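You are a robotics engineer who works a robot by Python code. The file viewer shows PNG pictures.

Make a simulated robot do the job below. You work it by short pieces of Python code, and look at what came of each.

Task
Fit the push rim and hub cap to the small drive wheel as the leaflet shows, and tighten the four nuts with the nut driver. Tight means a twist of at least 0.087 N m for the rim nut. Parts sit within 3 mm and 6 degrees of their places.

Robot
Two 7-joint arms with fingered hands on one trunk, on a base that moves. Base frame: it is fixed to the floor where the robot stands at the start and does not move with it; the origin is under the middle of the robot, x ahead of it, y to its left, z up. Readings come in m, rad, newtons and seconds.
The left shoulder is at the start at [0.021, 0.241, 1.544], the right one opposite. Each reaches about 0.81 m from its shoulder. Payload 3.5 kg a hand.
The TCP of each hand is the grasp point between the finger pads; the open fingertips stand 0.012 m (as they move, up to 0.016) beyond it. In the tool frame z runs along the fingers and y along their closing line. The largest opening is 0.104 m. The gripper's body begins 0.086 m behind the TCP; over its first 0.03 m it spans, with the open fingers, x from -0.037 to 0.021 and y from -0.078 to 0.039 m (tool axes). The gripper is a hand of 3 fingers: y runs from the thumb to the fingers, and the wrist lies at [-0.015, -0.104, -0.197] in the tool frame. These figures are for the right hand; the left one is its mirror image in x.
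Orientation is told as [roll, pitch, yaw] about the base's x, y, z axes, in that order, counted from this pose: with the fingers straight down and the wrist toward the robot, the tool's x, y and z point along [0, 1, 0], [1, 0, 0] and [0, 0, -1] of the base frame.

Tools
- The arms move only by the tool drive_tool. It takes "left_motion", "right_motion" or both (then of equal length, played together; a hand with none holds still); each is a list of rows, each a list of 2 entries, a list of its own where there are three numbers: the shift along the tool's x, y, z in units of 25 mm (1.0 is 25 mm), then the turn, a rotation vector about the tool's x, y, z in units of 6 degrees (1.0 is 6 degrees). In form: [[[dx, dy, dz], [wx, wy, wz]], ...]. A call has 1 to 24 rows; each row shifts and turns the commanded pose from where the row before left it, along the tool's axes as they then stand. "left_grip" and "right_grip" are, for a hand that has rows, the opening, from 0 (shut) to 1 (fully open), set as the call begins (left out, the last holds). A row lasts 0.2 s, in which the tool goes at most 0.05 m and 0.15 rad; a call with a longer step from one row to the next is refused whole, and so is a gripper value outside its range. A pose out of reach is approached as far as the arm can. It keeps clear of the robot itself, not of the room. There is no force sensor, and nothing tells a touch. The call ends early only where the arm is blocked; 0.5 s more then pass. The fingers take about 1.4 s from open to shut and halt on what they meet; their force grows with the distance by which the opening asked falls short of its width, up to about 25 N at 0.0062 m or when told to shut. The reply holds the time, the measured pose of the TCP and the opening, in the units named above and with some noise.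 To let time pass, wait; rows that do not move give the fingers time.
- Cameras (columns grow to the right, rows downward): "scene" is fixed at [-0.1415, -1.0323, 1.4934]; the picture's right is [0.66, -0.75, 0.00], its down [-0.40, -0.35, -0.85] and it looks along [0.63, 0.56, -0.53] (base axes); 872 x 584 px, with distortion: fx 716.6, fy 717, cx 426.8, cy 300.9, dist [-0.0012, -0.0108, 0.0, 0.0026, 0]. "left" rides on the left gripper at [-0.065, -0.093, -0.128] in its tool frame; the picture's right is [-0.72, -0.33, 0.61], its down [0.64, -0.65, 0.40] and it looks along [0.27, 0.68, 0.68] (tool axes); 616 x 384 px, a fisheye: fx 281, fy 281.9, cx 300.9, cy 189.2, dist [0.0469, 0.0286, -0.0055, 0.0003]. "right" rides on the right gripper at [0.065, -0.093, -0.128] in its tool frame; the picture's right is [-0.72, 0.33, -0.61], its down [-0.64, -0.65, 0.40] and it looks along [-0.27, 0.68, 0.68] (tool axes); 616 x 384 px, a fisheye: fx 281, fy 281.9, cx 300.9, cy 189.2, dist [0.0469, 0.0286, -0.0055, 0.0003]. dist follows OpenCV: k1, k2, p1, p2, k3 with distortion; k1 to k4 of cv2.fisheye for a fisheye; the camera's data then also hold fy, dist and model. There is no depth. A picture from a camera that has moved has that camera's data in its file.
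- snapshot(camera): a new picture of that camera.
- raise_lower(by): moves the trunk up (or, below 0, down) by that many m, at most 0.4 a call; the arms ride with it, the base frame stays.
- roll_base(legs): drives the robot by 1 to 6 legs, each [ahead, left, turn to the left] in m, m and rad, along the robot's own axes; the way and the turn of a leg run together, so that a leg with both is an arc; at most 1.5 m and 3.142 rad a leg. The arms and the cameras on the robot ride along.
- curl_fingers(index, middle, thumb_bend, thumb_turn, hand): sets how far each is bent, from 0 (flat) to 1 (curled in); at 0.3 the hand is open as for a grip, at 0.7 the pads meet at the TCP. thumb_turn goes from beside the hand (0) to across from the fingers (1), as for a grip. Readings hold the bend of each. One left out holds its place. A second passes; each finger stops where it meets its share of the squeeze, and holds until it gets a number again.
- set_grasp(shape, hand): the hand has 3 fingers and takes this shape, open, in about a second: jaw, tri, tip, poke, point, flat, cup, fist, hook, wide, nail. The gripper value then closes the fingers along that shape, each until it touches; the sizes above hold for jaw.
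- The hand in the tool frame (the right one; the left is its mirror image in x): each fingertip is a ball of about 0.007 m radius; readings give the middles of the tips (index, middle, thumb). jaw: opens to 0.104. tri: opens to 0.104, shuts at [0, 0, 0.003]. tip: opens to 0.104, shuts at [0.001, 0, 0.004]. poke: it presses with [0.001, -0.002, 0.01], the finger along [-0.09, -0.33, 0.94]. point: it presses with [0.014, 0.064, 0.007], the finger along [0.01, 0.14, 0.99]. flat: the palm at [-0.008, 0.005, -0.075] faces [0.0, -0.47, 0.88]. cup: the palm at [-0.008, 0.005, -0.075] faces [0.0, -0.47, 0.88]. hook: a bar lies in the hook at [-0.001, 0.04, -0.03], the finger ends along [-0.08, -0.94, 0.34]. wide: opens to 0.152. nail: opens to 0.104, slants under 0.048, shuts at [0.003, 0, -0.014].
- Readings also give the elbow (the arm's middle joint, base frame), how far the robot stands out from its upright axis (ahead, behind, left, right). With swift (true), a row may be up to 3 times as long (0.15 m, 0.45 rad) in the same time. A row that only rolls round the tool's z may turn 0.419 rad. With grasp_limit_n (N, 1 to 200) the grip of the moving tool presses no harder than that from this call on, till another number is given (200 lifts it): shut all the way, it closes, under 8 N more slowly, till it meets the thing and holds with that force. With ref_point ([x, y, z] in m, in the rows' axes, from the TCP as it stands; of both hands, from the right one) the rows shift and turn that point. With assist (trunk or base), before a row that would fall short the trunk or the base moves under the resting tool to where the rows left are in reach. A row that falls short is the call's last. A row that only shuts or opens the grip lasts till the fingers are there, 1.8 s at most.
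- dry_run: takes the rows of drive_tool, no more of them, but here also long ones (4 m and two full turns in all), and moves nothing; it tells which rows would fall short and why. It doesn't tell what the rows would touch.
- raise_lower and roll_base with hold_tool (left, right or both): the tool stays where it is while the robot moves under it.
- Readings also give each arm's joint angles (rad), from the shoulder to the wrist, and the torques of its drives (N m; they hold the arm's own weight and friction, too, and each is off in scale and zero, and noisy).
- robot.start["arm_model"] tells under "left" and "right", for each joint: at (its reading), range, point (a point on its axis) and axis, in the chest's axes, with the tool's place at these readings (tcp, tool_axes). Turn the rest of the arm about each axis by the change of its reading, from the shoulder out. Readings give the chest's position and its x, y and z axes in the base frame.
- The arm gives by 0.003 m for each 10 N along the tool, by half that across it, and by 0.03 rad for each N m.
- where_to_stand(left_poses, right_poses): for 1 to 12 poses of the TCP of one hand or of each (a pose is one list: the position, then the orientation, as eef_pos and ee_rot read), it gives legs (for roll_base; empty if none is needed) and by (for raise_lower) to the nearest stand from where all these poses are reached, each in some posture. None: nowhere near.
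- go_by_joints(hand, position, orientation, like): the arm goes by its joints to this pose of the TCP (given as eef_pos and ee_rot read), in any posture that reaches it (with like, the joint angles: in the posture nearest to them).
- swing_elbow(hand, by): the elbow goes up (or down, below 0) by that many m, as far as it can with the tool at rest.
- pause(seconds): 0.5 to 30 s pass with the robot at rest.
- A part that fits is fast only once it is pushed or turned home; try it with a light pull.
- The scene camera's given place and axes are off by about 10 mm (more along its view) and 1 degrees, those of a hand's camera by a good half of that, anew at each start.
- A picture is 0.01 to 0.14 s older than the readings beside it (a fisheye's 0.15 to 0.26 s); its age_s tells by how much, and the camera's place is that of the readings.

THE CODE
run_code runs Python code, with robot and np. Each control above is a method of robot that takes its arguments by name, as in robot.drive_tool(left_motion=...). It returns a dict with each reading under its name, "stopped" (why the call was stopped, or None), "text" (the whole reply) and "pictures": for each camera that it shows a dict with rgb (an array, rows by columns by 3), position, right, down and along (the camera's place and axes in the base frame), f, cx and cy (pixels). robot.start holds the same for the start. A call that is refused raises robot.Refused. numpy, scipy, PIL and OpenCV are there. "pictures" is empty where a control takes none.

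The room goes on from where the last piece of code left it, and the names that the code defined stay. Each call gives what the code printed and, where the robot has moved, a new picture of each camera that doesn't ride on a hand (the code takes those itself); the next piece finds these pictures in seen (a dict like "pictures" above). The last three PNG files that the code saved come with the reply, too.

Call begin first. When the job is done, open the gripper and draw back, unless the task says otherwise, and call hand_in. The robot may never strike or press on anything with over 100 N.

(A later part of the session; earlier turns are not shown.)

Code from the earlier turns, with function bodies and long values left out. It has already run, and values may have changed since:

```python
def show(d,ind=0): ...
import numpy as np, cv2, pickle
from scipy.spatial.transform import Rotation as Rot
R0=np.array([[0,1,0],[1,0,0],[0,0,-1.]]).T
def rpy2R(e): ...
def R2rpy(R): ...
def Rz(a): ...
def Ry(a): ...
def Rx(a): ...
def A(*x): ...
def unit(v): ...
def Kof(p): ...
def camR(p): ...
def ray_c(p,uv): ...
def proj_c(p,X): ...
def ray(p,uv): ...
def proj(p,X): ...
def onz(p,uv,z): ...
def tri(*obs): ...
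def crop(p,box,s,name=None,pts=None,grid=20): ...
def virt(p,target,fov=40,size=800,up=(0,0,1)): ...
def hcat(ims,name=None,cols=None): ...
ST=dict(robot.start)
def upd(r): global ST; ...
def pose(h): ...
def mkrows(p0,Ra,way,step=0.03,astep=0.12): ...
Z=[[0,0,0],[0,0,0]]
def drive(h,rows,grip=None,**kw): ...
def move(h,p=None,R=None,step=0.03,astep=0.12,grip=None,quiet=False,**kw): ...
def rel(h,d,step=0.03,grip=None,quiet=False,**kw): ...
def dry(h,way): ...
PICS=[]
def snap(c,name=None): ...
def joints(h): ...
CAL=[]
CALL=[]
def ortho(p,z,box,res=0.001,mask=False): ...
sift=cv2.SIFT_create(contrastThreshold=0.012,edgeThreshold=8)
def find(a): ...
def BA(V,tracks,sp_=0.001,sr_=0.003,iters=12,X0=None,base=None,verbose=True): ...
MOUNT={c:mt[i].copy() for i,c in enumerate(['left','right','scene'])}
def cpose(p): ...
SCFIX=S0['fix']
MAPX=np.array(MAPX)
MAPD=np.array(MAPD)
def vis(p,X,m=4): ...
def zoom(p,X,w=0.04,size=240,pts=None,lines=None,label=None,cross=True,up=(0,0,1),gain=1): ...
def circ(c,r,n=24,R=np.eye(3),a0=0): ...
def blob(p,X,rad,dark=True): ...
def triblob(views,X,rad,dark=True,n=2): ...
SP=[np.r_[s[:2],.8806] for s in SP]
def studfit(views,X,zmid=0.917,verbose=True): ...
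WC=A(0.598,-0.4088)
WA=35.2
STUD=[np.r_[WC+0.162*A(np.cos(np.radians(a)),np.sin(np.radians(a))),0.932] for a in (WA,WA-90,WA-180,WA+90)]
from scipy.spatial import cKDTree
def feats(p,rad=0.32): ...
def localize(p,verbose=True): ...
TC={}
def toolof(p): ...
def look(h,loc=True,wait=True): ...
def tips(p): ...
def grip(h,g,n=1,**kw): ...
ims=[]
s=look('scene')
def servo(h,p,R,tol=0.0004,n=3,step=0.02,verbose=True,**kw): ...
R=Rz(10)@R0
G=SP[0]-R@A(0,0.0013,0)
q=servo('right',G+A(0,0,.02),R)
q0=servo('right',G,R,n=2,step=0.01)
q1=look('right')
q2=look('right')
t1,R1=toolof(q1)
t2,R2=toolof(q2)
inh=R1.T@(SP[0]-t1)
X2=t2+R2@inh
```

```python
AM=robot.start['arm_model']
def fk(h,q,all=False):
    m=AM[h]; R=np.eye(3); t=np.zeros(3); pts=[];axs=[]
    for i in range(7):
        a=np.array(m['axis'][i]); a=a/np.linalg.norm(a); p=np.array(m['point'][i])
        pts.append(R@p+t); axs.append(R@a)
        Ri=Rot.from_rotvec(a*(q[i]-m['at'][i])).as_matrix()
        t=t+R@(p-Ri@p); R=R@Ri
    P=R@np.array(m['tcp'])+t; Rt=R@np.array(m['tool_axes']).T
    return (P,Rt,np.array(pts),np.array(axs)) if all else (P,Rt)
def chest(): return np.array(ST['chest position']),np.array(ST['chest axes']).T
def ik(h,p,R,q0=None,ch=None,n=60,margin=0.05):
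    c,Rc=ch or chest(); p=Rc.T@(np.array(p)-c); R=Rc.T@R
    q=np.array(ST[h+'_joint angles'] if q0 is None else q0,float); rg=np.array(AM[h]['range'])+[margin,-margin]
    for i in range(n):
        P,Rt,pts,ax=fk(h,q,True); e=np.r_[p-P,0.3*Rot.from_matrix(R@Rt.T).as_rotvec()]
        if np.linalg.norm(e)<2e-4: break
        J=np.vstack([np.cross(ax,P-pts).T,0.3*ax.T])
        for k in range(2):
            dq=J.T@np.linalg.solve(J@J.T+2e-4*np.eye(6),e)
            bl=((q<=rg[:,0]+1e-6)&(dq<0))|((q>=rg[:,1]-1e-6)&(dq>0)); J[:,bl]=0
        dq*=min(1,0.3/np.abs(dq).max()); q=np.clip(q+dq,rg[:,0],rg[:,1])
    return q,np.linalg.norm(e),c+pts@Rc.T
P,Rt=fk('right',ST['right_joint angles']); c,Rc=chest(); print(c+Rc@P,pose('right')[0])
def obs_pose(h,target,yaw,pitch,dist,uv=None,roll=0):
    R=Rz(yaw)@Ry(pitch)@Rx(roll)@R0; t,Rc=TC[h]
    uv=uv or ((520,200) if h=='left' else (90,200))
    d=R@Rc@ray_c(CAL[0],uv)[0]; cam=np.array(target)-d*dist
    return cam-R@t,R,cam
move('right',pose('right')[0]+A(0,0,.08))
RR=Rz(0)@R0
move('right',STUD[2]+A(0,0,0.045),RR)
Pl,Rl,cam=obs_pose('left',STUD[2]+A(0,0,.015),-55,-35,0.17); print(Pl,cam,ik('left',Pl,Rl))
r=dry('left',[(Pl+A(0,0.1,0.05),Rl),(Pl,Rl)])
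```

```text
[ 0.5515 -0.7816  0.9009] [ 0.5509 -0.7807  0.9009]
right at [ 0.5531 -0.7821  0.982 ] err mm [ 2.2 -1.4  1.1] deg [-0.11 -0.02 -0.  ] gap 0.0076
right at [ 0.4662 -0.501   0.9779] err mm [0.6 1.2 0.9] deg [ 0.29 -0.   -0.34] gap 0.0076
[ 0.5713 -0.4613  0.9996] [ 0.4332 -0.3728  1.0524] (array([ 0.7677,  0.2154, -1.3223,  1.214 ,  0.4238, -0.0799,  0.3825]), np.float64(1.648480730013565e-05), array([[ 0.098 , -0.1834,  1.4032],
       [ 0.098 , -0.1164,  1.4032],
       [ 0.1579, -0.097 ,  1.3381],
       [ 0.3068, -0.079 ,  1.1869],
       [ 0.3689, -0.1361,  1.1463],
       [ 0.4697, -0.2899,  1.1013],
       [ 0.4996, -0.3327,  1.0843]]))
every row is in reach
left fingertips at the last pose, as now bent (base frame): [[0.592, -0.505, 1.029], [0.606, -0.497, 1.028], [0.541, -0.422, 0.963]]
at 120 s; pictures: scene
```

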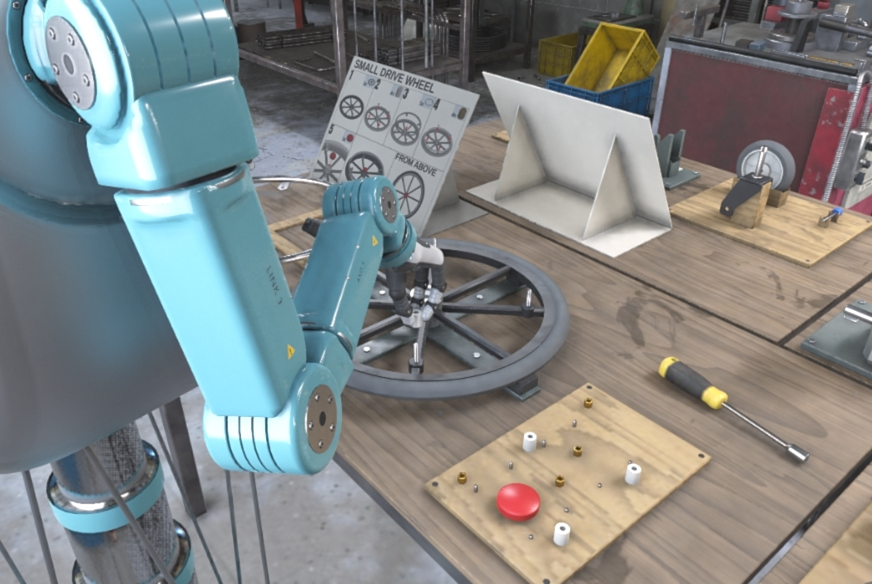

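```python
move('left',Pl+A(0,0.1,0.05),Rl,grip=0.15)
move('left',Pl,Rl)
q=servo('right',STUD[2]+A(0,0,0.022),RR,n=1)
l=look('left'); s=look('scene')
t,Rt=toolof(q); X2=t+Rt@inh
hcat([q['rgb'],l['rgb']],'b.png')
def spl(X,ax=(0,0,1)): return [circ(X,.008),circ(X-0.02*np.array(ax),.008)]
def stl(k): return [circ(STUD[k],.003),circ(STUD[k]-A(0,0,.032),.003)]
hcat([zoom(p,X2-A(0,0,.018),0.06,540,lines=spl(X2)+stl(2),cross=False)['im'] for p in(q,l,s)],'a.png')
```

```text
left at [ 0.5699 -0.3612  1.0478] err mm [-1.4  0.1 -1.8] deg [ 0.16  0.06 -0.14] gap 0.0146
left at [ 0.5693 -0.4621  0.9988] err mm [-2.  -0.8 -0.8] deg [ 0.13  0.09 -0.06] gap 0.0146
servo right it 1 n 14 at [ 0.4653 -0.5021  0.9543] err [ 0.3 -0.1 -0.3] ang 0.31 read [ 0.4638 -0.503   0.9535]
loc left 56 n 6 / 6 med 0.32 dx [-0.1  0.1 -0.9  0.4  0.3  0.4] sd [0.54 0.56 0.66]
at 125 s; pictures: scene, b.png, a.png
```

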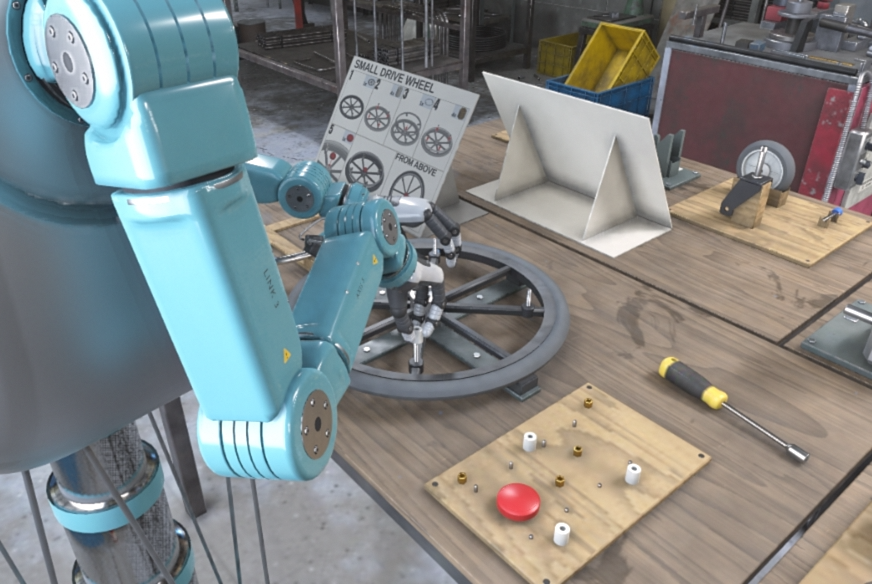

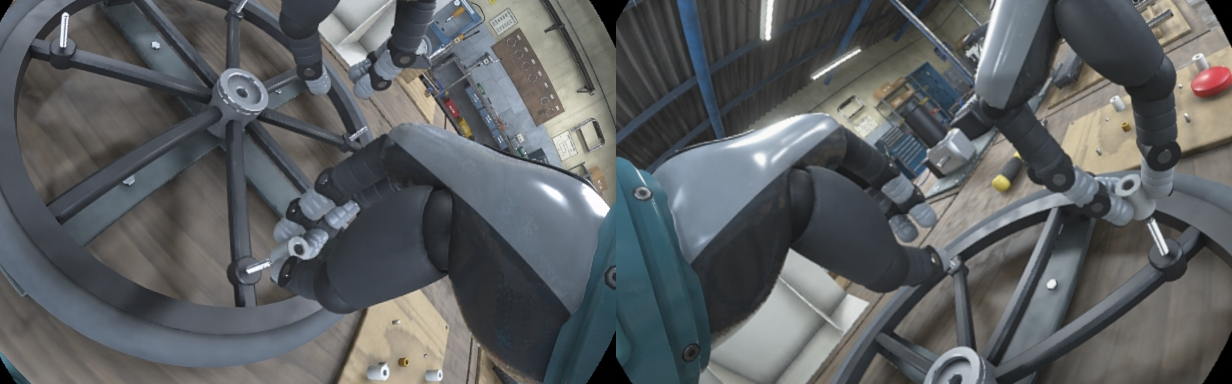

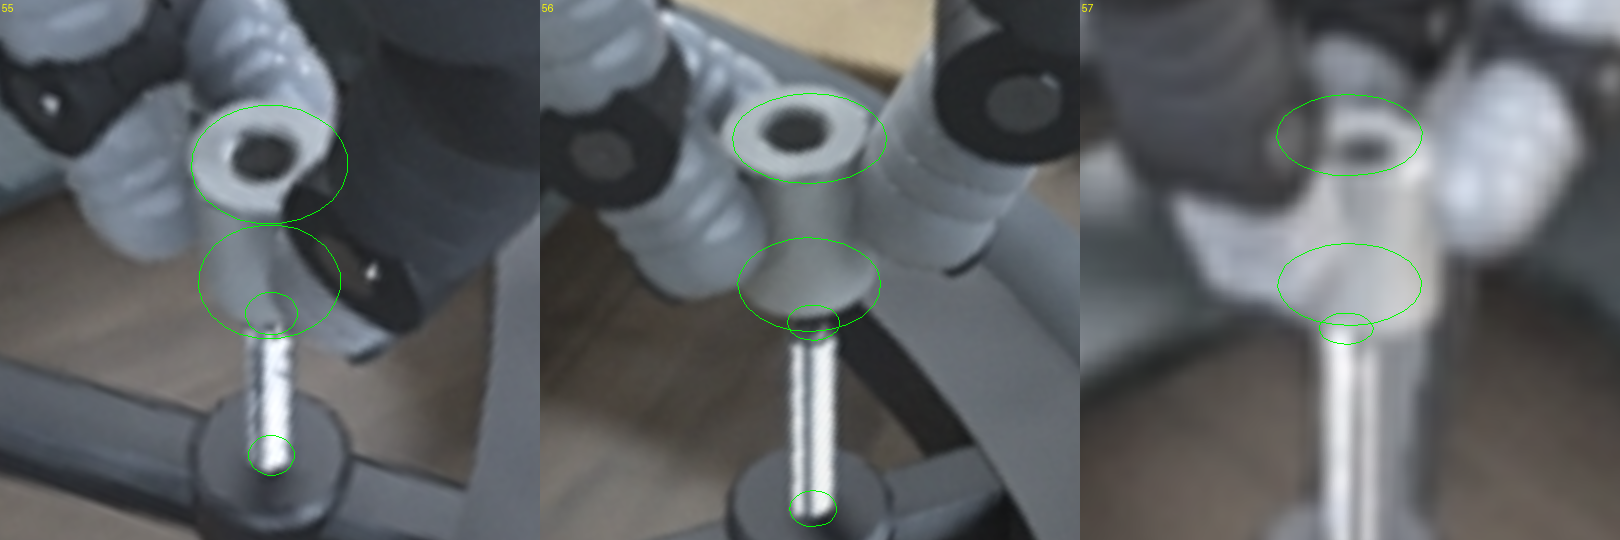

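```python
def meas_sp(k,g=None,name='a.png',useleft=True):
    q=look('right',False); localize(q,False); t,Rt=toolof(q); X=t+Rt@inh if g is None else g
    vs=[q]
    if useleft:
        l=look('left',False); localize(l,False); vs.append(l)
        for it in range(2):
            X,e=tri(*[blob(p,X,.0045) for p in vs])
    else:
        v,c=blob(q,X,.0045); v,c=blob(q,onz(v,c,X[2]),.0045); X=onz(v,c,X[2]); e=0
    print('top',X,'off mm',((X-STUD[k])*1e3).round(1),'res',np.round(np.array(e)*.22,2),'inh',(Rt.T@(X-t)*1e3).round(1),'n',[p.get('nin') for p in vs],'gap',ST['right_finger_gap'])
    if name: hcat([zoom(p,X-A(0,0,.018),0.06,540,lines=spl(X)+stl(k),cross=False)['im'] for p in vs],name)
    return X,vs
for i in range(3):
    X_,vs=meas_sp(2)
    d=STUD[2]+A(0,0,0.022)-X_
    if np.linalg.norm(d[:2])<0.0003: break
    rel('right',d)
X_,vs=meas_sp(2)
```

```text
top [ 0.4676 -0.5031  0.9572] off mm [ 1.9 -1.  25.2] res [0.37 0.37] inh [-0.7  2.4 -3. ] n [10, 5] gap 0.0067
right at [ 0.464  -0.5016  0.9501] moved mm [ 0.2  1.4 -3.4] gap 0.0067
top [ 0.4666 -0.5028  0.9531] off mm [ 0.9 -0.6 21.1] res [0.46 0.46] inh [-0.9  2.6 -2.7] n [15, 6] gap 0.0067
right at [ 0.4623 -0.5005  0.95  ] moved mm [-1.7  1.1 -0.1] gap 0.0067
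top [ 0.4658 -0.5012  0.9524] off mm [ 0.2  1.  20.4] res [0.04 0.04] inh [-0.9  2.5 -2.2] n [16, 4] gap 0.0067
right at [ 0.4624 -0.5017  0.952 ] moved mm [ 0.1 -1.2  2. ] gap 0.0067
top [ 0.4649 -0.5019  0.9542] off mm [-0.8  0.3 22.2] res [0.02 0.02] inh [-1.   2.6 -1.9] n [16, 5] gap 0.0067
at 126 s; pictures: scene, a.png
```

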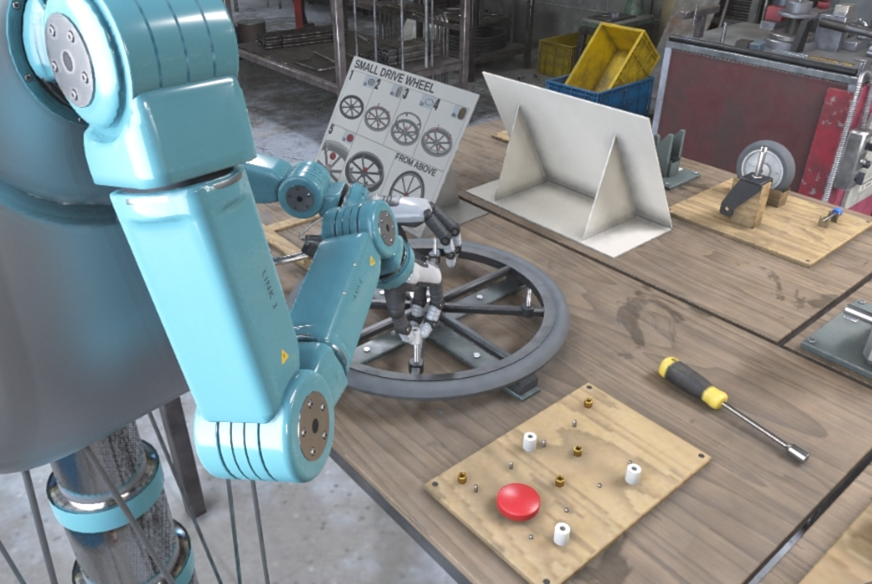

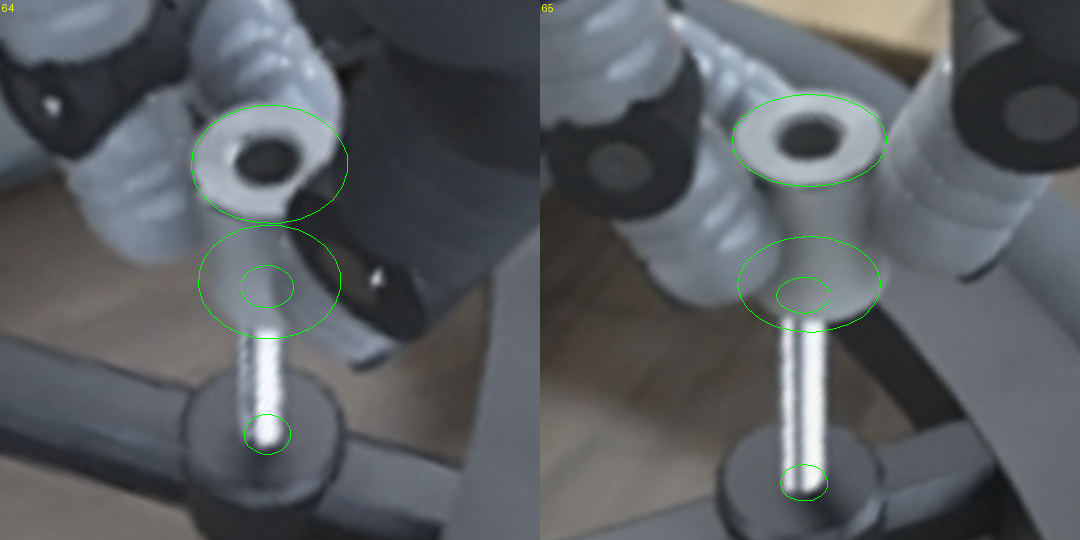

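```python
rel('right',(0.0011,-0.0003,0)); upd(robot.pause(seconds=0.5))
ims=[]
X_,vs=meas_sp(2,name=None); ims.append([zoom(p,X_-A(0,0,.018),0.06,400,lines=spl(X_)+stl(2),cross=False)['im'] for p in vs])
for i in range(3):
    rel('right',(0,0,-0.0025),step=0.002); upd(robot.pause(seconds=0.5))
    X_,vs=meas_sp(2,name=None); ims.append([zoom(p,X_-A(0,0,.018),0.06,400,lines=spl(X_)+stl(2),cross=False)['im'] for p in vs])
hcat([i[0] for i in ims]+[i[1] for i in ims],'a.png',4)
```

```text
right at [ 0.4631 -0.502   0.9515] moved mm [ 0.7 -0.3 -0.5] gap 0.0065
top [ 0.4654 -0.502   0.9549] off mm [-0.2  0.2 22.9] res [0.09 0.09] inh [-0.9  1.9 -2.9] n [12, 7] gap 0.0065
right at [ 0.4637 -0.5008  0.9482] moved mm [ 0.6  1.3 -3.3] gap 0.0065
top [ 0.4655 -0.5024  0.952 ] off mm [-0.1 -0.2 20. ] res [0.04 0.04] inh [-1.   1.9 -2.6] n [13, 6] gap 0.0065
right at [ 0.4629 -0.5027  0.9475] moved mm [-0.7 -1.9 -0.7] gap 0.0065
top [ 0.4658 -0.5026  0.9488] off mm [ 0.2 -0.5 16.8] res [0.13 0.13] inh [-1.3  2.3 -2.2] n [10, 5] gap 0.0065
right at [ 0.4636 -0.5011  0.9435] moved mm [ 0.8  1.5 -4. ] gap 0.0065
top [ 0.4657 -0.5029  0.9457] off mm [ 0.  -0.7 13.7] res [0.44 0.44] inh [-2.1  1.8 -1.2] n [17, 4] gap 0.0065
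at 131 s; pictures: scene, a.png
```

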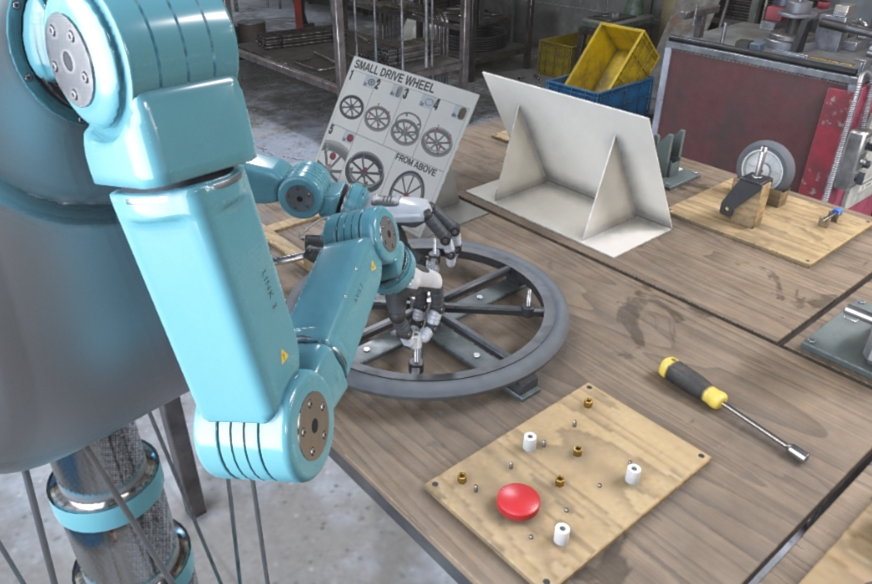

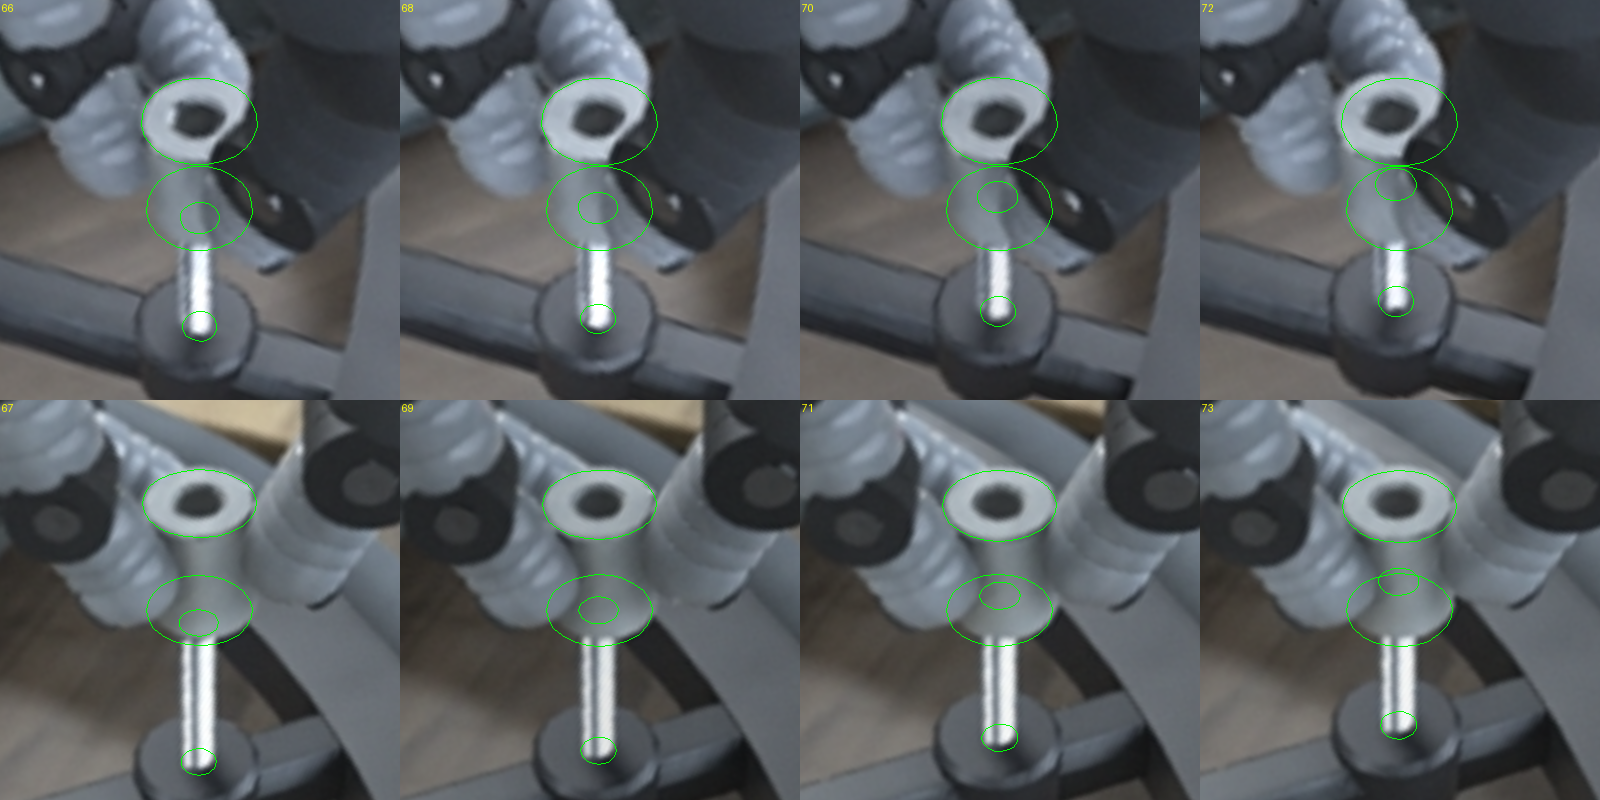

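```python
rel('right',(0,0.0004,-0.012),step=0.003); 
X_,vs=meas_sp(2,name=None)
rel('right',(0,0,0.9222-X_[2]),step=0.003)
X_,vs=meas_sp(2,name=None)
ims=[zoom(p,X_-A(0,0,.008),0.06,400,lines=spl(X_)+stl(2),cross=False)['im'] for p in vs]
grip('right',0.3,3)
rel('right',(0,0,0.035),step=0.01)
q=look('right');l=look('left'); X_=np.r_[STUD[2][:2],.92]
ims+=[zoom(p,X_-A(0,0,.003),0.06,400,lines=spl(X_)+stl(2),cross=False)['im'] for p in (q,l)]
hcat(ims,'a.png',4)
```

```text
right at [ 0.4638 -0.5024  0.931 ] moved mm [  0.3  -1.3 -12.4] gap 0.0065
top [ 0.4655 -0.5033  0.9343] off mm [-0.1 -1.1  2.3] res [0.11 0.11] inh [-1.9  2.4 -2.3] n [13, 9] gap 0.0065
right at [ 0.4636 -0.5023  0.9196] moved mm [ -0.2   0.1 -11.4] gap 0.0065
top [ 0.4685 -0.5103  0.9112] off mm [  2.9  -8.1 -20.8] res [3.7 3.7] inh [-9.4  4.6  9.9] n [16, 7] gap 0.0065
right gap 0.0294 tips [[0.0092, 0.0232, 0.0043], [-0.0081, 0.0226, 0.0038], [-0.0008, -0.0241, 0.0029]] bend [0.58, 0.58, 0.59, 1.0]
right at [ 0.4645 -0.5013  0.9555] moved mm [ 0.9  1.1 35.9] gap 0.0294
loc right 78 n 11 / 12 med 0.22 dx [-0.8 -0.1 -0.   0.6  1.1 -0.1] sd [0.47 0.56 0.41]
loc left 79 n 11 / 13 med 0.26 dx [-0.1 -0.3 -0.7  1.   0.5  0.2] sd [0.59 0.54 0.6 ]
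at 137 s; pictures: scene, a.png
```

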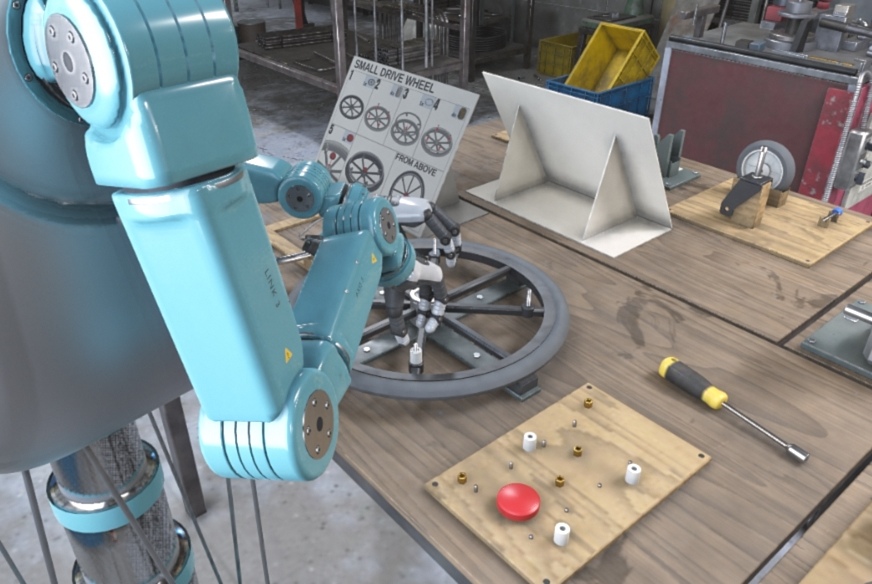

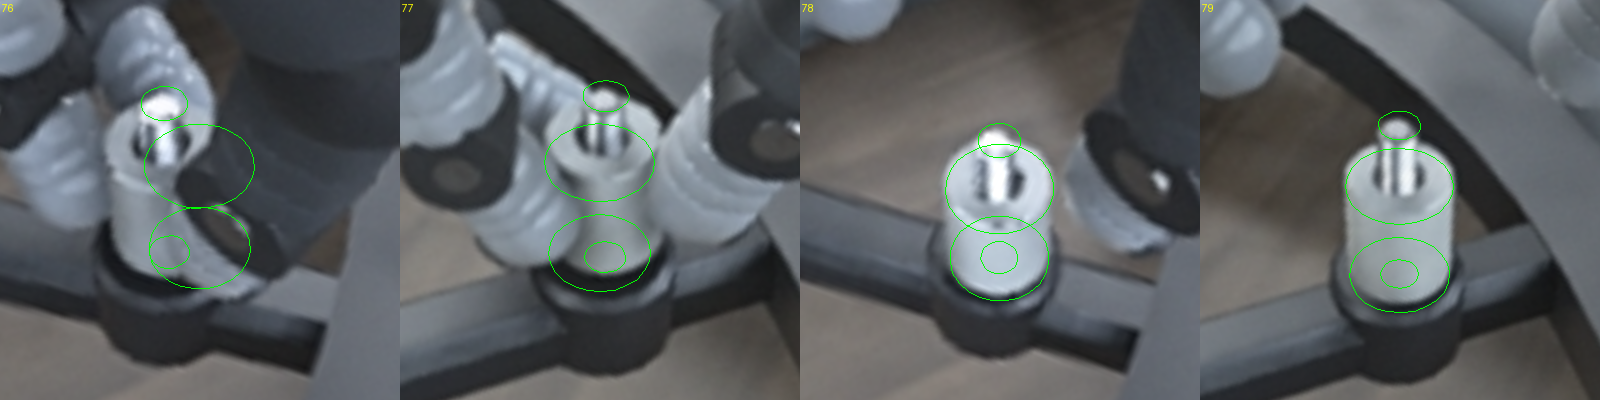

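```python
for L,h in((CAL+[p for p in PICS[44:54]],'right'),(CALL,'left')):
    E=[]
    for p in L:
        t,Rt=toolof(p); p2={k:v for k,v in p.items() if k!='fix'}; t2,R2=toolof(p2); st=p['st']
        P,Rf=fk(h,st[h+'_joint angles']); P=np.array(st['chest position'])+np.array(st['chest axes']).T@P
        E.append(np.r_[t2-t,np.array(st[h+'_eef_pos'])-t,P-t])
    E=np.array(E)*1e3; print(h,'mean',E.mean(0).round(2)); print('  sd',E.std(0).round(2)); print('  avg sd',((E[:,:3]+E[:,3:6])/2).std(0).round(2),((E[:,:3]+E[:,3:6]+E[:,6:])/3).std(0).round(2))
def pick_sp(X,yaw):
    global inh
    R=Rz(yaw)@R0; G=X-R@A(0,0.001,0)
    move('right',np.r_[pose('right')[0][:2],0.98],quiet=True)
    move('right',np.r_[G[:2],0.98],R,grip=0.34,quiet=True)
    move('right',G+A(0,0,.02),R,quiet=True)
    q=servo('right',G+A(0,0,.015),R,n=1)
    v,c=blob(q,X,.0045); Xm=onz(v,c,X[2]); print('seen off',((Xm-X)*1e3).round(1))
    G=Xm-R@A(0,0.001,0); G[2]=0.877
    q0=servo('right',G,R,n=2,step=0.01,tol=0.0006)
    grip('right',0,1,grasp_limit_n=7); grip('right',0,2)
    q1=look('right'); t1,R1=toolof(q1); inh=R1.T@(Xm-t1)
    rel('right',(0,0,0.025),step=0.008)
    q2=look('right'); t2,R2=toolof(q2); X2=t2+R2@inh
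    return [zoom(q,X_,0.05,400,lines=spl(X_))['im'] for q,X_ in((q0,Xm),(q1,Xm),(q2,X2))]
ims=pick_sp(SP[1],0)
move('right',np.r_[pose('right')[0][:2],0.98],quiet=True)
move('right',STUD[2]+A(0,0,0.035),RR); upd(robot.pause(seconds=0.5))
X_,vs=meas_sp(2,name=None)
ims+=[zoom(p,X_-A(0,0,.008),0.05,400,lines=spl(X_)+stl(2),cross=False)['im'] for p in vs]
hcat(ims,'a.png',3)
```

```text
Traceback (most recent call last):
  File "code25", line 5, in <module>
    t,Rt=toolof(p); p2={k:v for k,v in p.items() if k!='fix'}; t2,R2=toolof(p2); st=p['st']
         ~~~~~~^^^
  File "code17", line 46, in toolof
    c,R=cpose(p); t,Rc=TC[p['cam']]; Rt=R@Rc.T; return c-Rt@t,Rt
                       ~~^^^^^^^^^^
KeyError: 'scene'
at 137 s; pictures: none, as the robot has not moved
```

```python
for L,h in((CAL+[p for p in PICS[45:54] if p['cam']=='right'],'right'),(CALL,'left')):
    E=[]
    for p in L:
        t,Rt=toolof(p); p2={k:v for k,v in p.items() if k!='fix'}; t2,R2=toolof(p2); st=p['st']
        P,Rf=fk(h,st[h+'_joint angles']); P=np.array(st['chest position'])+np.array(st['chest axes']).T@P
        E.append(np.r_[t2-t,np.array(st[h+'_eef_pos'])-t,P-t])
    E=np.array(E)*1e3; print(h,'mean',E.mean(0).round(2)); print('  sd',E.std(0).round(2)); print('  avg sd',((E[:,:3]+E[:,3:6])/2).std(0).round(2),((E[:,:3]+E[:,3:6]+E[:,6:])/3).std(0).round(2))
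def pick_sp(X,yaw):
    global inh
    R=Rz(yaw)@R0; G=X-R@A(0,0.001,0)
    move('right',np.r_[pose('right')[0][:2],0.98],quiet=True)
    move('right',np.r_[G[:2],0.98],R,grip=0.34,quiet=True)
    move('right',G+A(0,0,.02),R,quiet=True)
    q=servo('right',G+A(0,0,.015),R,n=1)
    v,c=blob(q,X,.0045); Xm=onz(v,c,X[2]); print('seen off',((Xm-X)*1e3).round(1))
    G=Xm-R@A(0,0.001,0); G[2]=0.877
    q0=servo('right',G,R,n=2,step=0.01,tol=0.0006)
    grip('right',0,1,grasp_limit_n=7); grip('right',0,2)
    q1=look('right'); t1,R1=toolof(q1); inh=R1.T@(Xm-t1)
    rel('right',(0,0,0.025),step=0.008)
    q2=look('right'); t2,R2=toolof(q2); X2=t2+R2@inh
    return [zoom(q,X_,0.05,400,lines=spl(X_))['im'] for q,X_ in((q0,Xm),(q1,Xm),(q2,X2))]
ims=pick_sp(SP[1],0)
move('right',np.r_[pose('right')[0][:2],0.98],quiet=True)
move('right',STUD[2]+A(0,0,0.035),RR); upd(robot.pause(seconds=0.5))
X_,vs=meas_sp(2,name=None)
ims+=[zoom(p,X_-A(0,0,.008),0.05,400,lines=spl(X_)+stl(2),cross=False)['im'] for p in vs]
hcat(ims,'a.png',3)
```

```text
right mean [ 0.36 -0.05 -0.12 -0.09 -0.53 -0.23 -0.17 -0.94 -0.3 ]
  sd [0.71 0.61 0.89 0.66 0.79 0.81 0.41 0.62 0.79]
  avg sd [0.47 0.48 0.74] [0.41 0.41 0.69]
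left mean [ 0.04 -0.02 -0.02 -1.79 -0.69  0.1  -2.3  -1.1   0.59]
  sd [0.68 0.6  0.77 0.63 0.94 0.5  0.58 0.59 0.38]
  avg sd [0.56 0.58 0.48] [0.48 0.48 0.4 ]
servo right it 1 n 70 at [ 0.4931 -0.8251  0.8971] err [-0.5 -0.  -1.5] ang 0.18 read [ 0.4927 -0.825   0.8967]
seen off [0.1 0.1 0. ]
servo right it 2 n 58 at [ 0.4926 -0.8245  0.8757] err [-0.  -0.6  1.3] ang 0.4 read [ 0.4931 -0.8247  0.8761]
right gap 0.0072 tips [[0.0087, 0.0108, 0.004], [-0.0088, 0.0106, 0.0044], [0.0005, -0.0121, 0.0027]] bend [0.66, 0.67, 0.67, 1.0]
right gap 0.008 tips [[0.0087, 0.0108, 0.004], [-0.0088, 0.0106, 0.0044], [0.0007, -0.0119, 0.0033]] bend [0.67, 0.67, 0.66, 1.0]
loc right 85 n 53 / 72 med 0.48 dx [-0.3  0.4 -0.4  0.3  1.2 -0.2] sd [0.12 0.29 0.34]
right at [ 0.4916 -0.8273  0.9   ] moved mm [-1.4 -2.6 24. ] gap 0.0081
loc right 86 n 76 / 87 med 0.33 dx [-0.4  0.5  0.3  1.5 -1.7 -2.4] sd [0.14 0.27 0.26]
right at [ 0.4677 -0.5037  0.9656] err mm [ 2.1 -1.5 -1.4] deg [-0.17  0.17 -0.34] gap 0.0082
top [ 0.4703 -0.5044  0.9702] off mm [ 4.6 -2.2 38.2] res [0.13 0.13] inh [-1.6  2.2 -3.9] n [13, 6] gap 0.0082
at 152 s; pictures: scene, a.png
```

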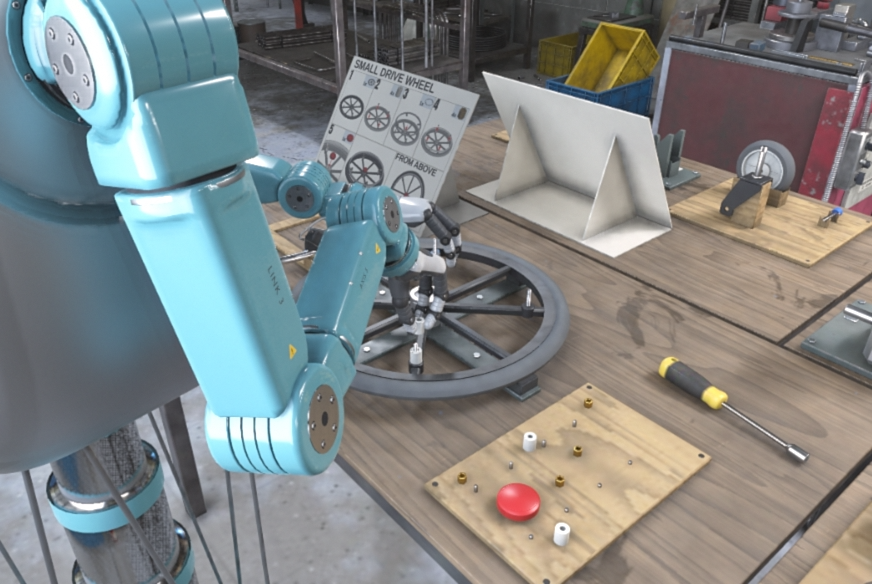

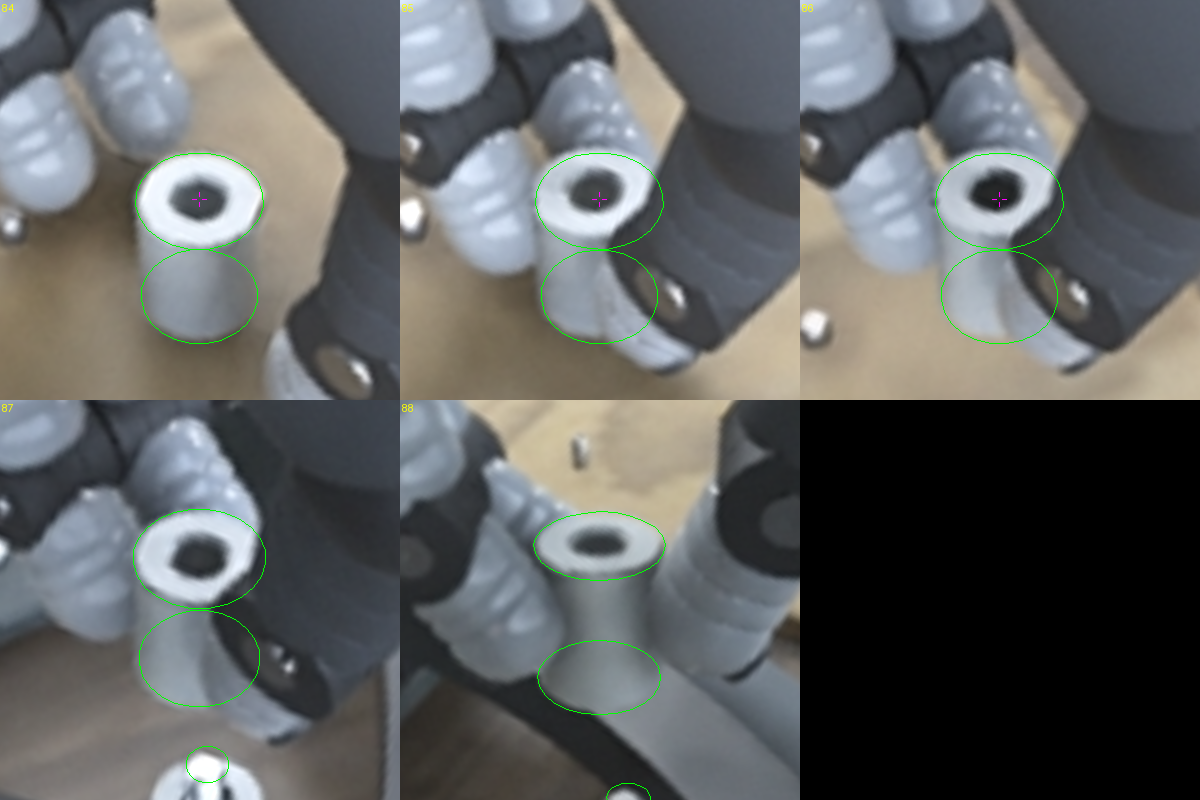

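```python
BIAS={'right':(A(.36,-.05,-.12),A(-.09,-.53,-.23),A(-.17,-.94,-.3)),'left':(A(0,0,0),A(-1.79,-.69,.1),A(-2.3,-1.1,.59))}
def prior(p):
    p2={k:v for k,v in p.items() if k!='fix'}; h=p['cam']; t,R=toolof(p2); st=p['st']; b=BIAS[h]
    P,Rf=fk(h,st[h+'_joint angles']); Rc=np.array(st['chest axes']).T; P=np.array(st['chest position'])+Rc@P
    tt=(t-b[0]*1e-3+np.array(st[h+'_eef_pos'])-b[1]*1e-3+P-b[2]*1e-3)/3
    if np.linalg.norm(tt-t)>0.004: tt=t
    return tt+R@TC[h][0],R@TC[h][1]
def localize(p,verbose=True):
    p['fix']=prior(p); c,R=p['fix']; uv,d=feats(p); p['nin']=0
    if d is None: return p
    q=proj(p,MAPX); tr=cKDTree(q); P=[];U=[]
    for i,l in enumerate(tr.query_ball_point(uv,3.5)):
        if l:
            dd=np.linalg.norm(MAPD[l]-d[i],axis=1); j=dd.argmin()
            if dd[j]<260: P.append(MAPX[l[j]]);U.append(uv[i])
    if len(P)<4:
        if verbose: print('loc: few',len(P))
        return p
    P=np.array(P);U=np.array(U); x=np.zeros(6); pw=A(1500,1500,1400,500,500,500)
    def rs(x): return proj_c(p,(P-c-x[:3])@(Rot.from_rotvec(x[3:]).as_matrix()@R))-U
    for sc in(3,1.5,.8,.6,.6,.6):
        r=rs(x); w=np.sqrt(1/(1+(np.linalg.norm(r,axis=1)/sc)**2)**2)[:,None]/.4
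        J=np.array([((rs(x+np.eye(6)[k]*1e-6)-r)/1e-6*w).ravel() for k in range(6)]).T
        H=J.T@J+np.diag(pw**2); x=x-np.linalg.solve(H,J.T@(r*w).ravel()+pw**2*x)
    e=np.linalg.norm(rs(x),axis=1)
    p['fix']=(c+x[:3],Rot.from_rotvec(x[3:]).as_matrix()@R); p['nin']=int((e<.8).sum())
    if verbose: print('loc',p['cam'],p['id'],'n',p['nin'],'/',len(e),'med',np.median(e).round(2),'dx',(x*1e3).round(1),'sd',(np.sqrt(np.diag(np.linalg.inv(H)))[:3]*1e3).round(2))
    return p
def wait(s=0.5): return upd(robot.pause(seconds=s))
t,Rt=toolof(vs[0]); inh=Rt.T@(X_-t)
move('left',Pl+A(-0.03,0.2,0.05),Rl)
def over_stud(k,R,dz=0.024,n=4):
    move('right',STUD[k]+A(0,0,0.04)-R@inh,R,quiet=True)
    move('right',STUD[k]+A(0,0,dz+.002)-R@inh,R,quiet=True)
    for i in range(n):
        wait(); X_,vs=meas_sp(k,useleft=False)
        d=STUD[k]+A(0,0,dz)-X_
        if np.linalg.norm(d[:2])<0.0004 or i==n-1: break
        rel('right',d*0.85,quiet=True)
    return X_,vs
X_,vs=over_stud(1,RR)
```

```text
left at [ 0.5429 -0.261   1.052 ] err mm [1.6 0.3 2.4] deg [ 0.03 -0.15  0.15] gap 0.0146
top [ 0.6902 -0.5386  0.9591] off mm [-1.2  2.6 27.1] res 0.0 inh [-0.2  1.7 -3.9] n [5] gap 0.0067
top [ 0.6914 -0.5404  0.9568] off mm [ 0.   0.8 24.8] res 0.0 inh [-0.6  1.8 -3.9] n [4] gap 0.0063
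top [ 0.6914 -0.5405  0.9558] off mm [ 0.   0.6 23.8] res 0.0 inh [-0.6  1.5 -3.9] n [6] gap 0.0063
top [ 0.6905 -0.5414  0.9552] off mm [-0.8 -0.3 23.2] res 0.0 inh [-0.6  1.5 -3.9] n [6] gap 0.0063
at 160 s; pictures: scene, a.png
```

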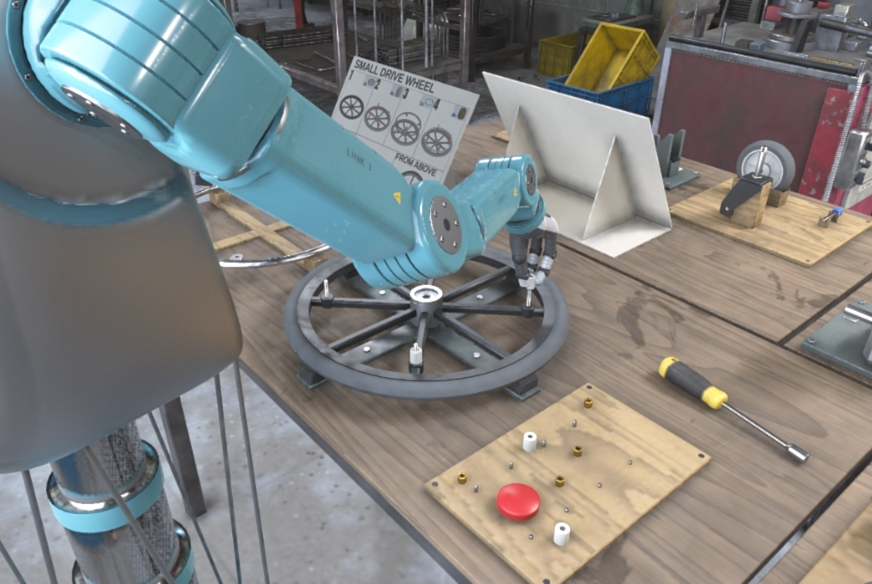

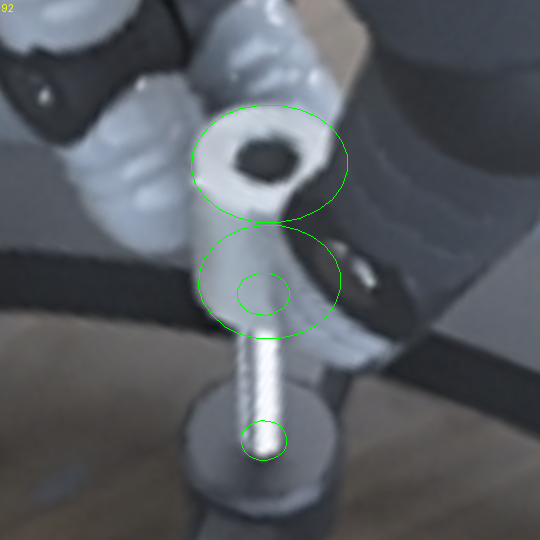

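```python
def lower_sp(k,steps=(0.004,0.003,0.003)):
    ims=[]; i0=None
    for s_ in steps:
        rel('right',(0,0,-s_),step=0.002,quiet=True); wait()
        X_,vs=meas_sp(k,name=None,useleft=False); ims.append(zoom(vs[0],X_-A(0,0,.018),0.06,400,lines=spl(X_)+stl(k),cross=False)['im'])
        t,Rt=toolof(vs[0]); i1=Rt.T@(X_-t)
        if i0 is None: i0=i1
        if np.linalg.norm(i1-i0)>0.0012: print('slip!'); break
    hcat(ims,'a.png'); return X_
rel('right',(0.0006,0.0003,0))
X_=lower_sp(1,(0.002,0.003,0.003,0.003))
```

```text
right at [ 0.6896 -0.5401  0.9519] moved mm [0.3 0.4 0.3] gap 0.0063
top [ 0.6922 -0.5405  0.9535] off mm [ 0.8  0.7 21.5] res 0.0 inh [-0.6  1.5 -3.9] n [4] gap 0.0063
top [ 0.6928 -0.5415  0.9515] off mm [ 1.4 -0.4 19.5] res 0.0 inh [-0.6  1.5 -3.9] n [3] gap 0.0063
top [ 0.6937 -0.5421  0.948 ] off mm [ 2.3 -0.9 16. ] res 0.0 inh [-1.5  2.1 -3.9] n [5] gap 0.0095
top [ 0.6925 -0.5411  0.9448] off mm [ 1.1  0.1 12.8] res 0.0 inh [-0.8  1.7 -3.9] n [6] gap 0.0067
at 166 s; pictures: scene, a.png
```

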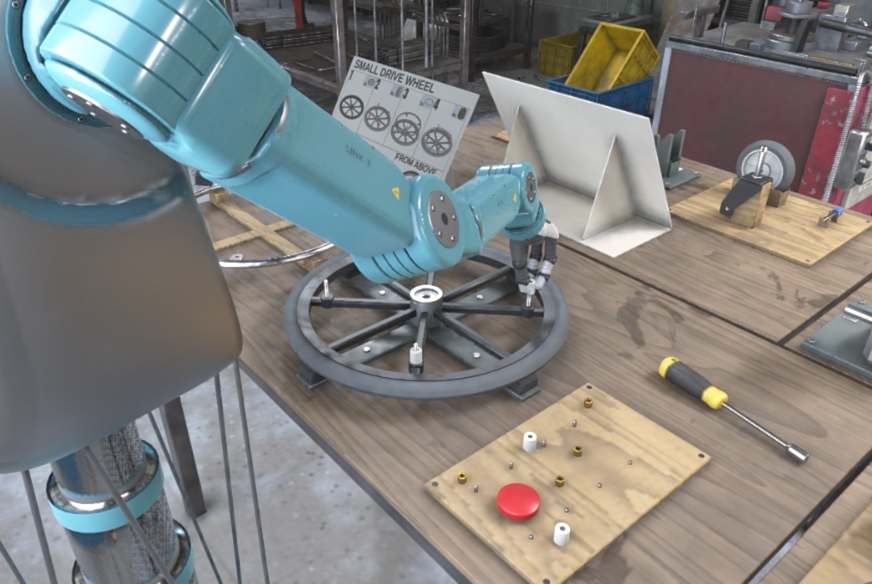

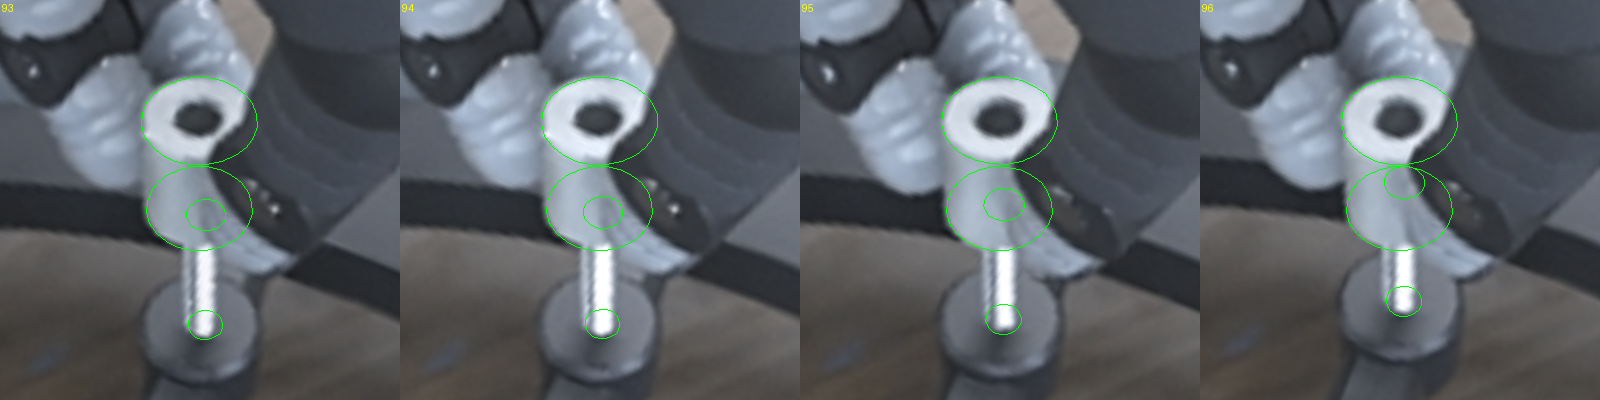

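```python
def finish_sp(k,X_):
    rel('right',(-(X_-STUD[k])[0]*0.5,-(X_-STUD[k])[1]*0.5,0.9235-X_[2]),step=0.004)
    q0=look('right'); 
    grip('right',0.3,3)
    rel('right',(0,0,0.035),step=0.01)
    q=look('right'); X=np.r_[STUD[k][:2],.921]
    return [zoom(p,X-A(0,0,.003),0.05,400,lines=spl(X)+stl(k),cross=False)['im'] for p in (q0,q)]
ims=finish_sp(1,X_)
hcat(ims,'b.png')
print(robot.where_to_stand(right_poses=[list(STUD[0])+[0,0,0.3],list(STUD[3])+[0,0,0.3]]))
```

```text
right at [ 0.689  -0.5406  0.92  ] moved mm [ -2.    0.6 -21. ] gap 0.0067
loc right 97 n 7 / 11 med 0.5 dx [ 0.5 -0.3  0.4 -0.6 -1.5 -0.5] sd [0.53 0.5  0.51]
right gap 0.0315 tips [[0.0088, 0.0227, 0.0049], [-0.0092, 0.0234, 0.0043], [-0.0003, -0.0232, 0.0034]] bend [0.58, 0.58, 0.58, 1.0]
right at [ 0.6888 -0.5405  0.9549] moved mm [-0.2  0.  35. ] gap 0.0315
loc right 98 n 5 / 7 med 0.36 dx [-0.   0.  -0.9 -0.5  1.7  0.6] sd [0.51 0.51 0.54]
{'stopped': None, 'text': 'legs: [[0.075, 0.075, 0.0]]\nby: -0.2', 'legs': [[0.075, 0.075, 0.0]], 'by': -0.2, 'pictures': {}}
at 170 s; pictures: scene, b.png
```

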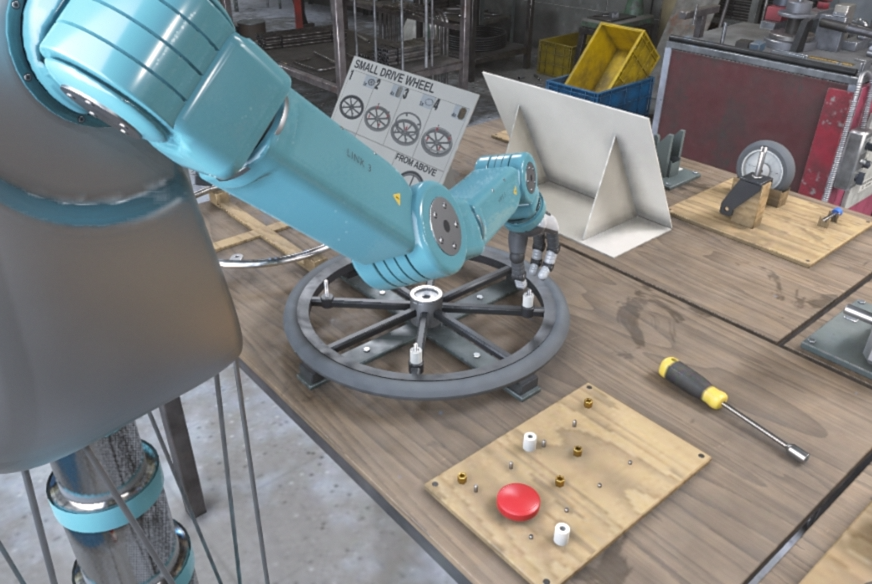

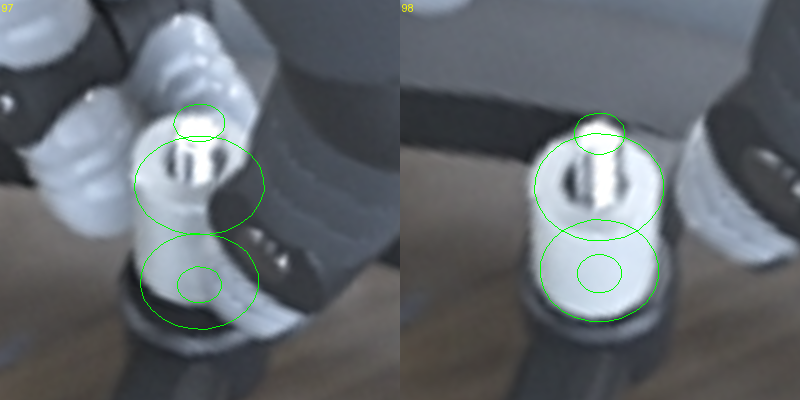

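```python
Pl3,Rl3,cam=obs_pose('left',STUD[3]+A(0,0,.015),-55,-35,0.17); print(Pl3,cam,ik('left',Pl3,Rl3)[:2])
move('left',Pl3+A(-0.02,0.08,0.05),Rl3)
ims=pick_sp(SP[3],0)
hcat(ims,'b.png')
move('right',np.r_[pose('right')[0][:2],0.98],quiet=True)
move('right',STUD[3]+A(0,0,0.045),RR)
move('left',Pl3,Rl3)
move('right',STUD[3]+A(0,0,0.028)-RR@inh,RR); wait()
X_,vs=meas_sp(3)
joints('right')
```

```text
[ 0.6103 -0.2355  0.9996] [ 0.4722 -0.1471  1.0524] (array([ 1.1931,  0.6294, -2.0115,  1.1903,  0.8685,  0.4911,  0.4589]), np.float64(8.319565578705193e-06))
left at [ 0.5871 -0.1555  1.0493] err mm [-3.2  0.  -0.3] deg [ 0.08 -0.23  0.22] gap 0.0146
servo right it 1 n 55 at [ 0.3596 -0.8065  0.8952] err [-0.7 -0.5  0.4] ang 0.57 read [ 0.3587 -0.8074  0.894 ]
seen off [-0.  -0.1  0. ]
servo right it 2 n 49 at [ 0.3591 -0.8074  0.8767] err [-0.2  0.4  0.3] ang 0.21 read [ 0.3599 -0.8096  0.8754]
right gap 0.008 tips [[0.0088, 0.0079, 0.0043], [-0.0093, 0.0085, 0.0038], [0.0001, -0.0155, 0.003]] bend [0.68, 0.69, 0.64, 1.0]
right gap 0.0057 tips [[0.0096, 0.0076, 0.0046], [-0.0093, 0.0085, 0.0038], [-0.0002, -0.0149, 0.0034]] bend [0.67, 0.68, 0.65, 1.0]
loc right 104 n 41 / 55 med 0.5 dx [-0.3  1.   0.3  2.1  2.2 -0.4] sd [0.18 0.25 0.3 ]
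right at [ 0.3598 -0.8093  0.9009] moved mm [-0.1  0.3 25.1] gap 0.0065
loc right 105 n 50 / 60 med 0.41 dx [ 0.4  0.1 -2.1 -0.4  1.9 -0.2] sd [0.19 0.28 0.31]
right at [ 0.5048 -0.2775  0.9757] err mm [ 0.2 -1.1 -1.3] deg [-0.   -0.23 -0.17] gap 0.0062
left at [ 0.6101 -0.2376  1.0014] err mm [-0.2 -2.1  1.8] deg [-0.25  0.34 -0.01] gap 0.0146
right at [ 0.5072 -0.2778  0.9552] err mm [ 2.6 -0.9 -0.8] deg [-0.06 -0.29 -0.11] gap 0.0062
top [ 0.5064 -0.278   0.959 ] off mm [ 1.8 -1.5 27. ] res [0.42 0.42] inh [-0.8  0.1 -3.1] n [7, 2] gap 0.0062
right q [0.588, -0.106, -1.141, 1.299, -0.124, -1.361, 1.168] tq [11.34, -6.8, 2.07, 6.46, -0.66, 0.23, 0.02] elbow [0.2697, -0.5406, 1.1604] chest [0.0779, -0.357, 1.4039] base [0.0721, -0.3555, -0.002]
at 190 s; pictures: scene, b.png, a.png
```

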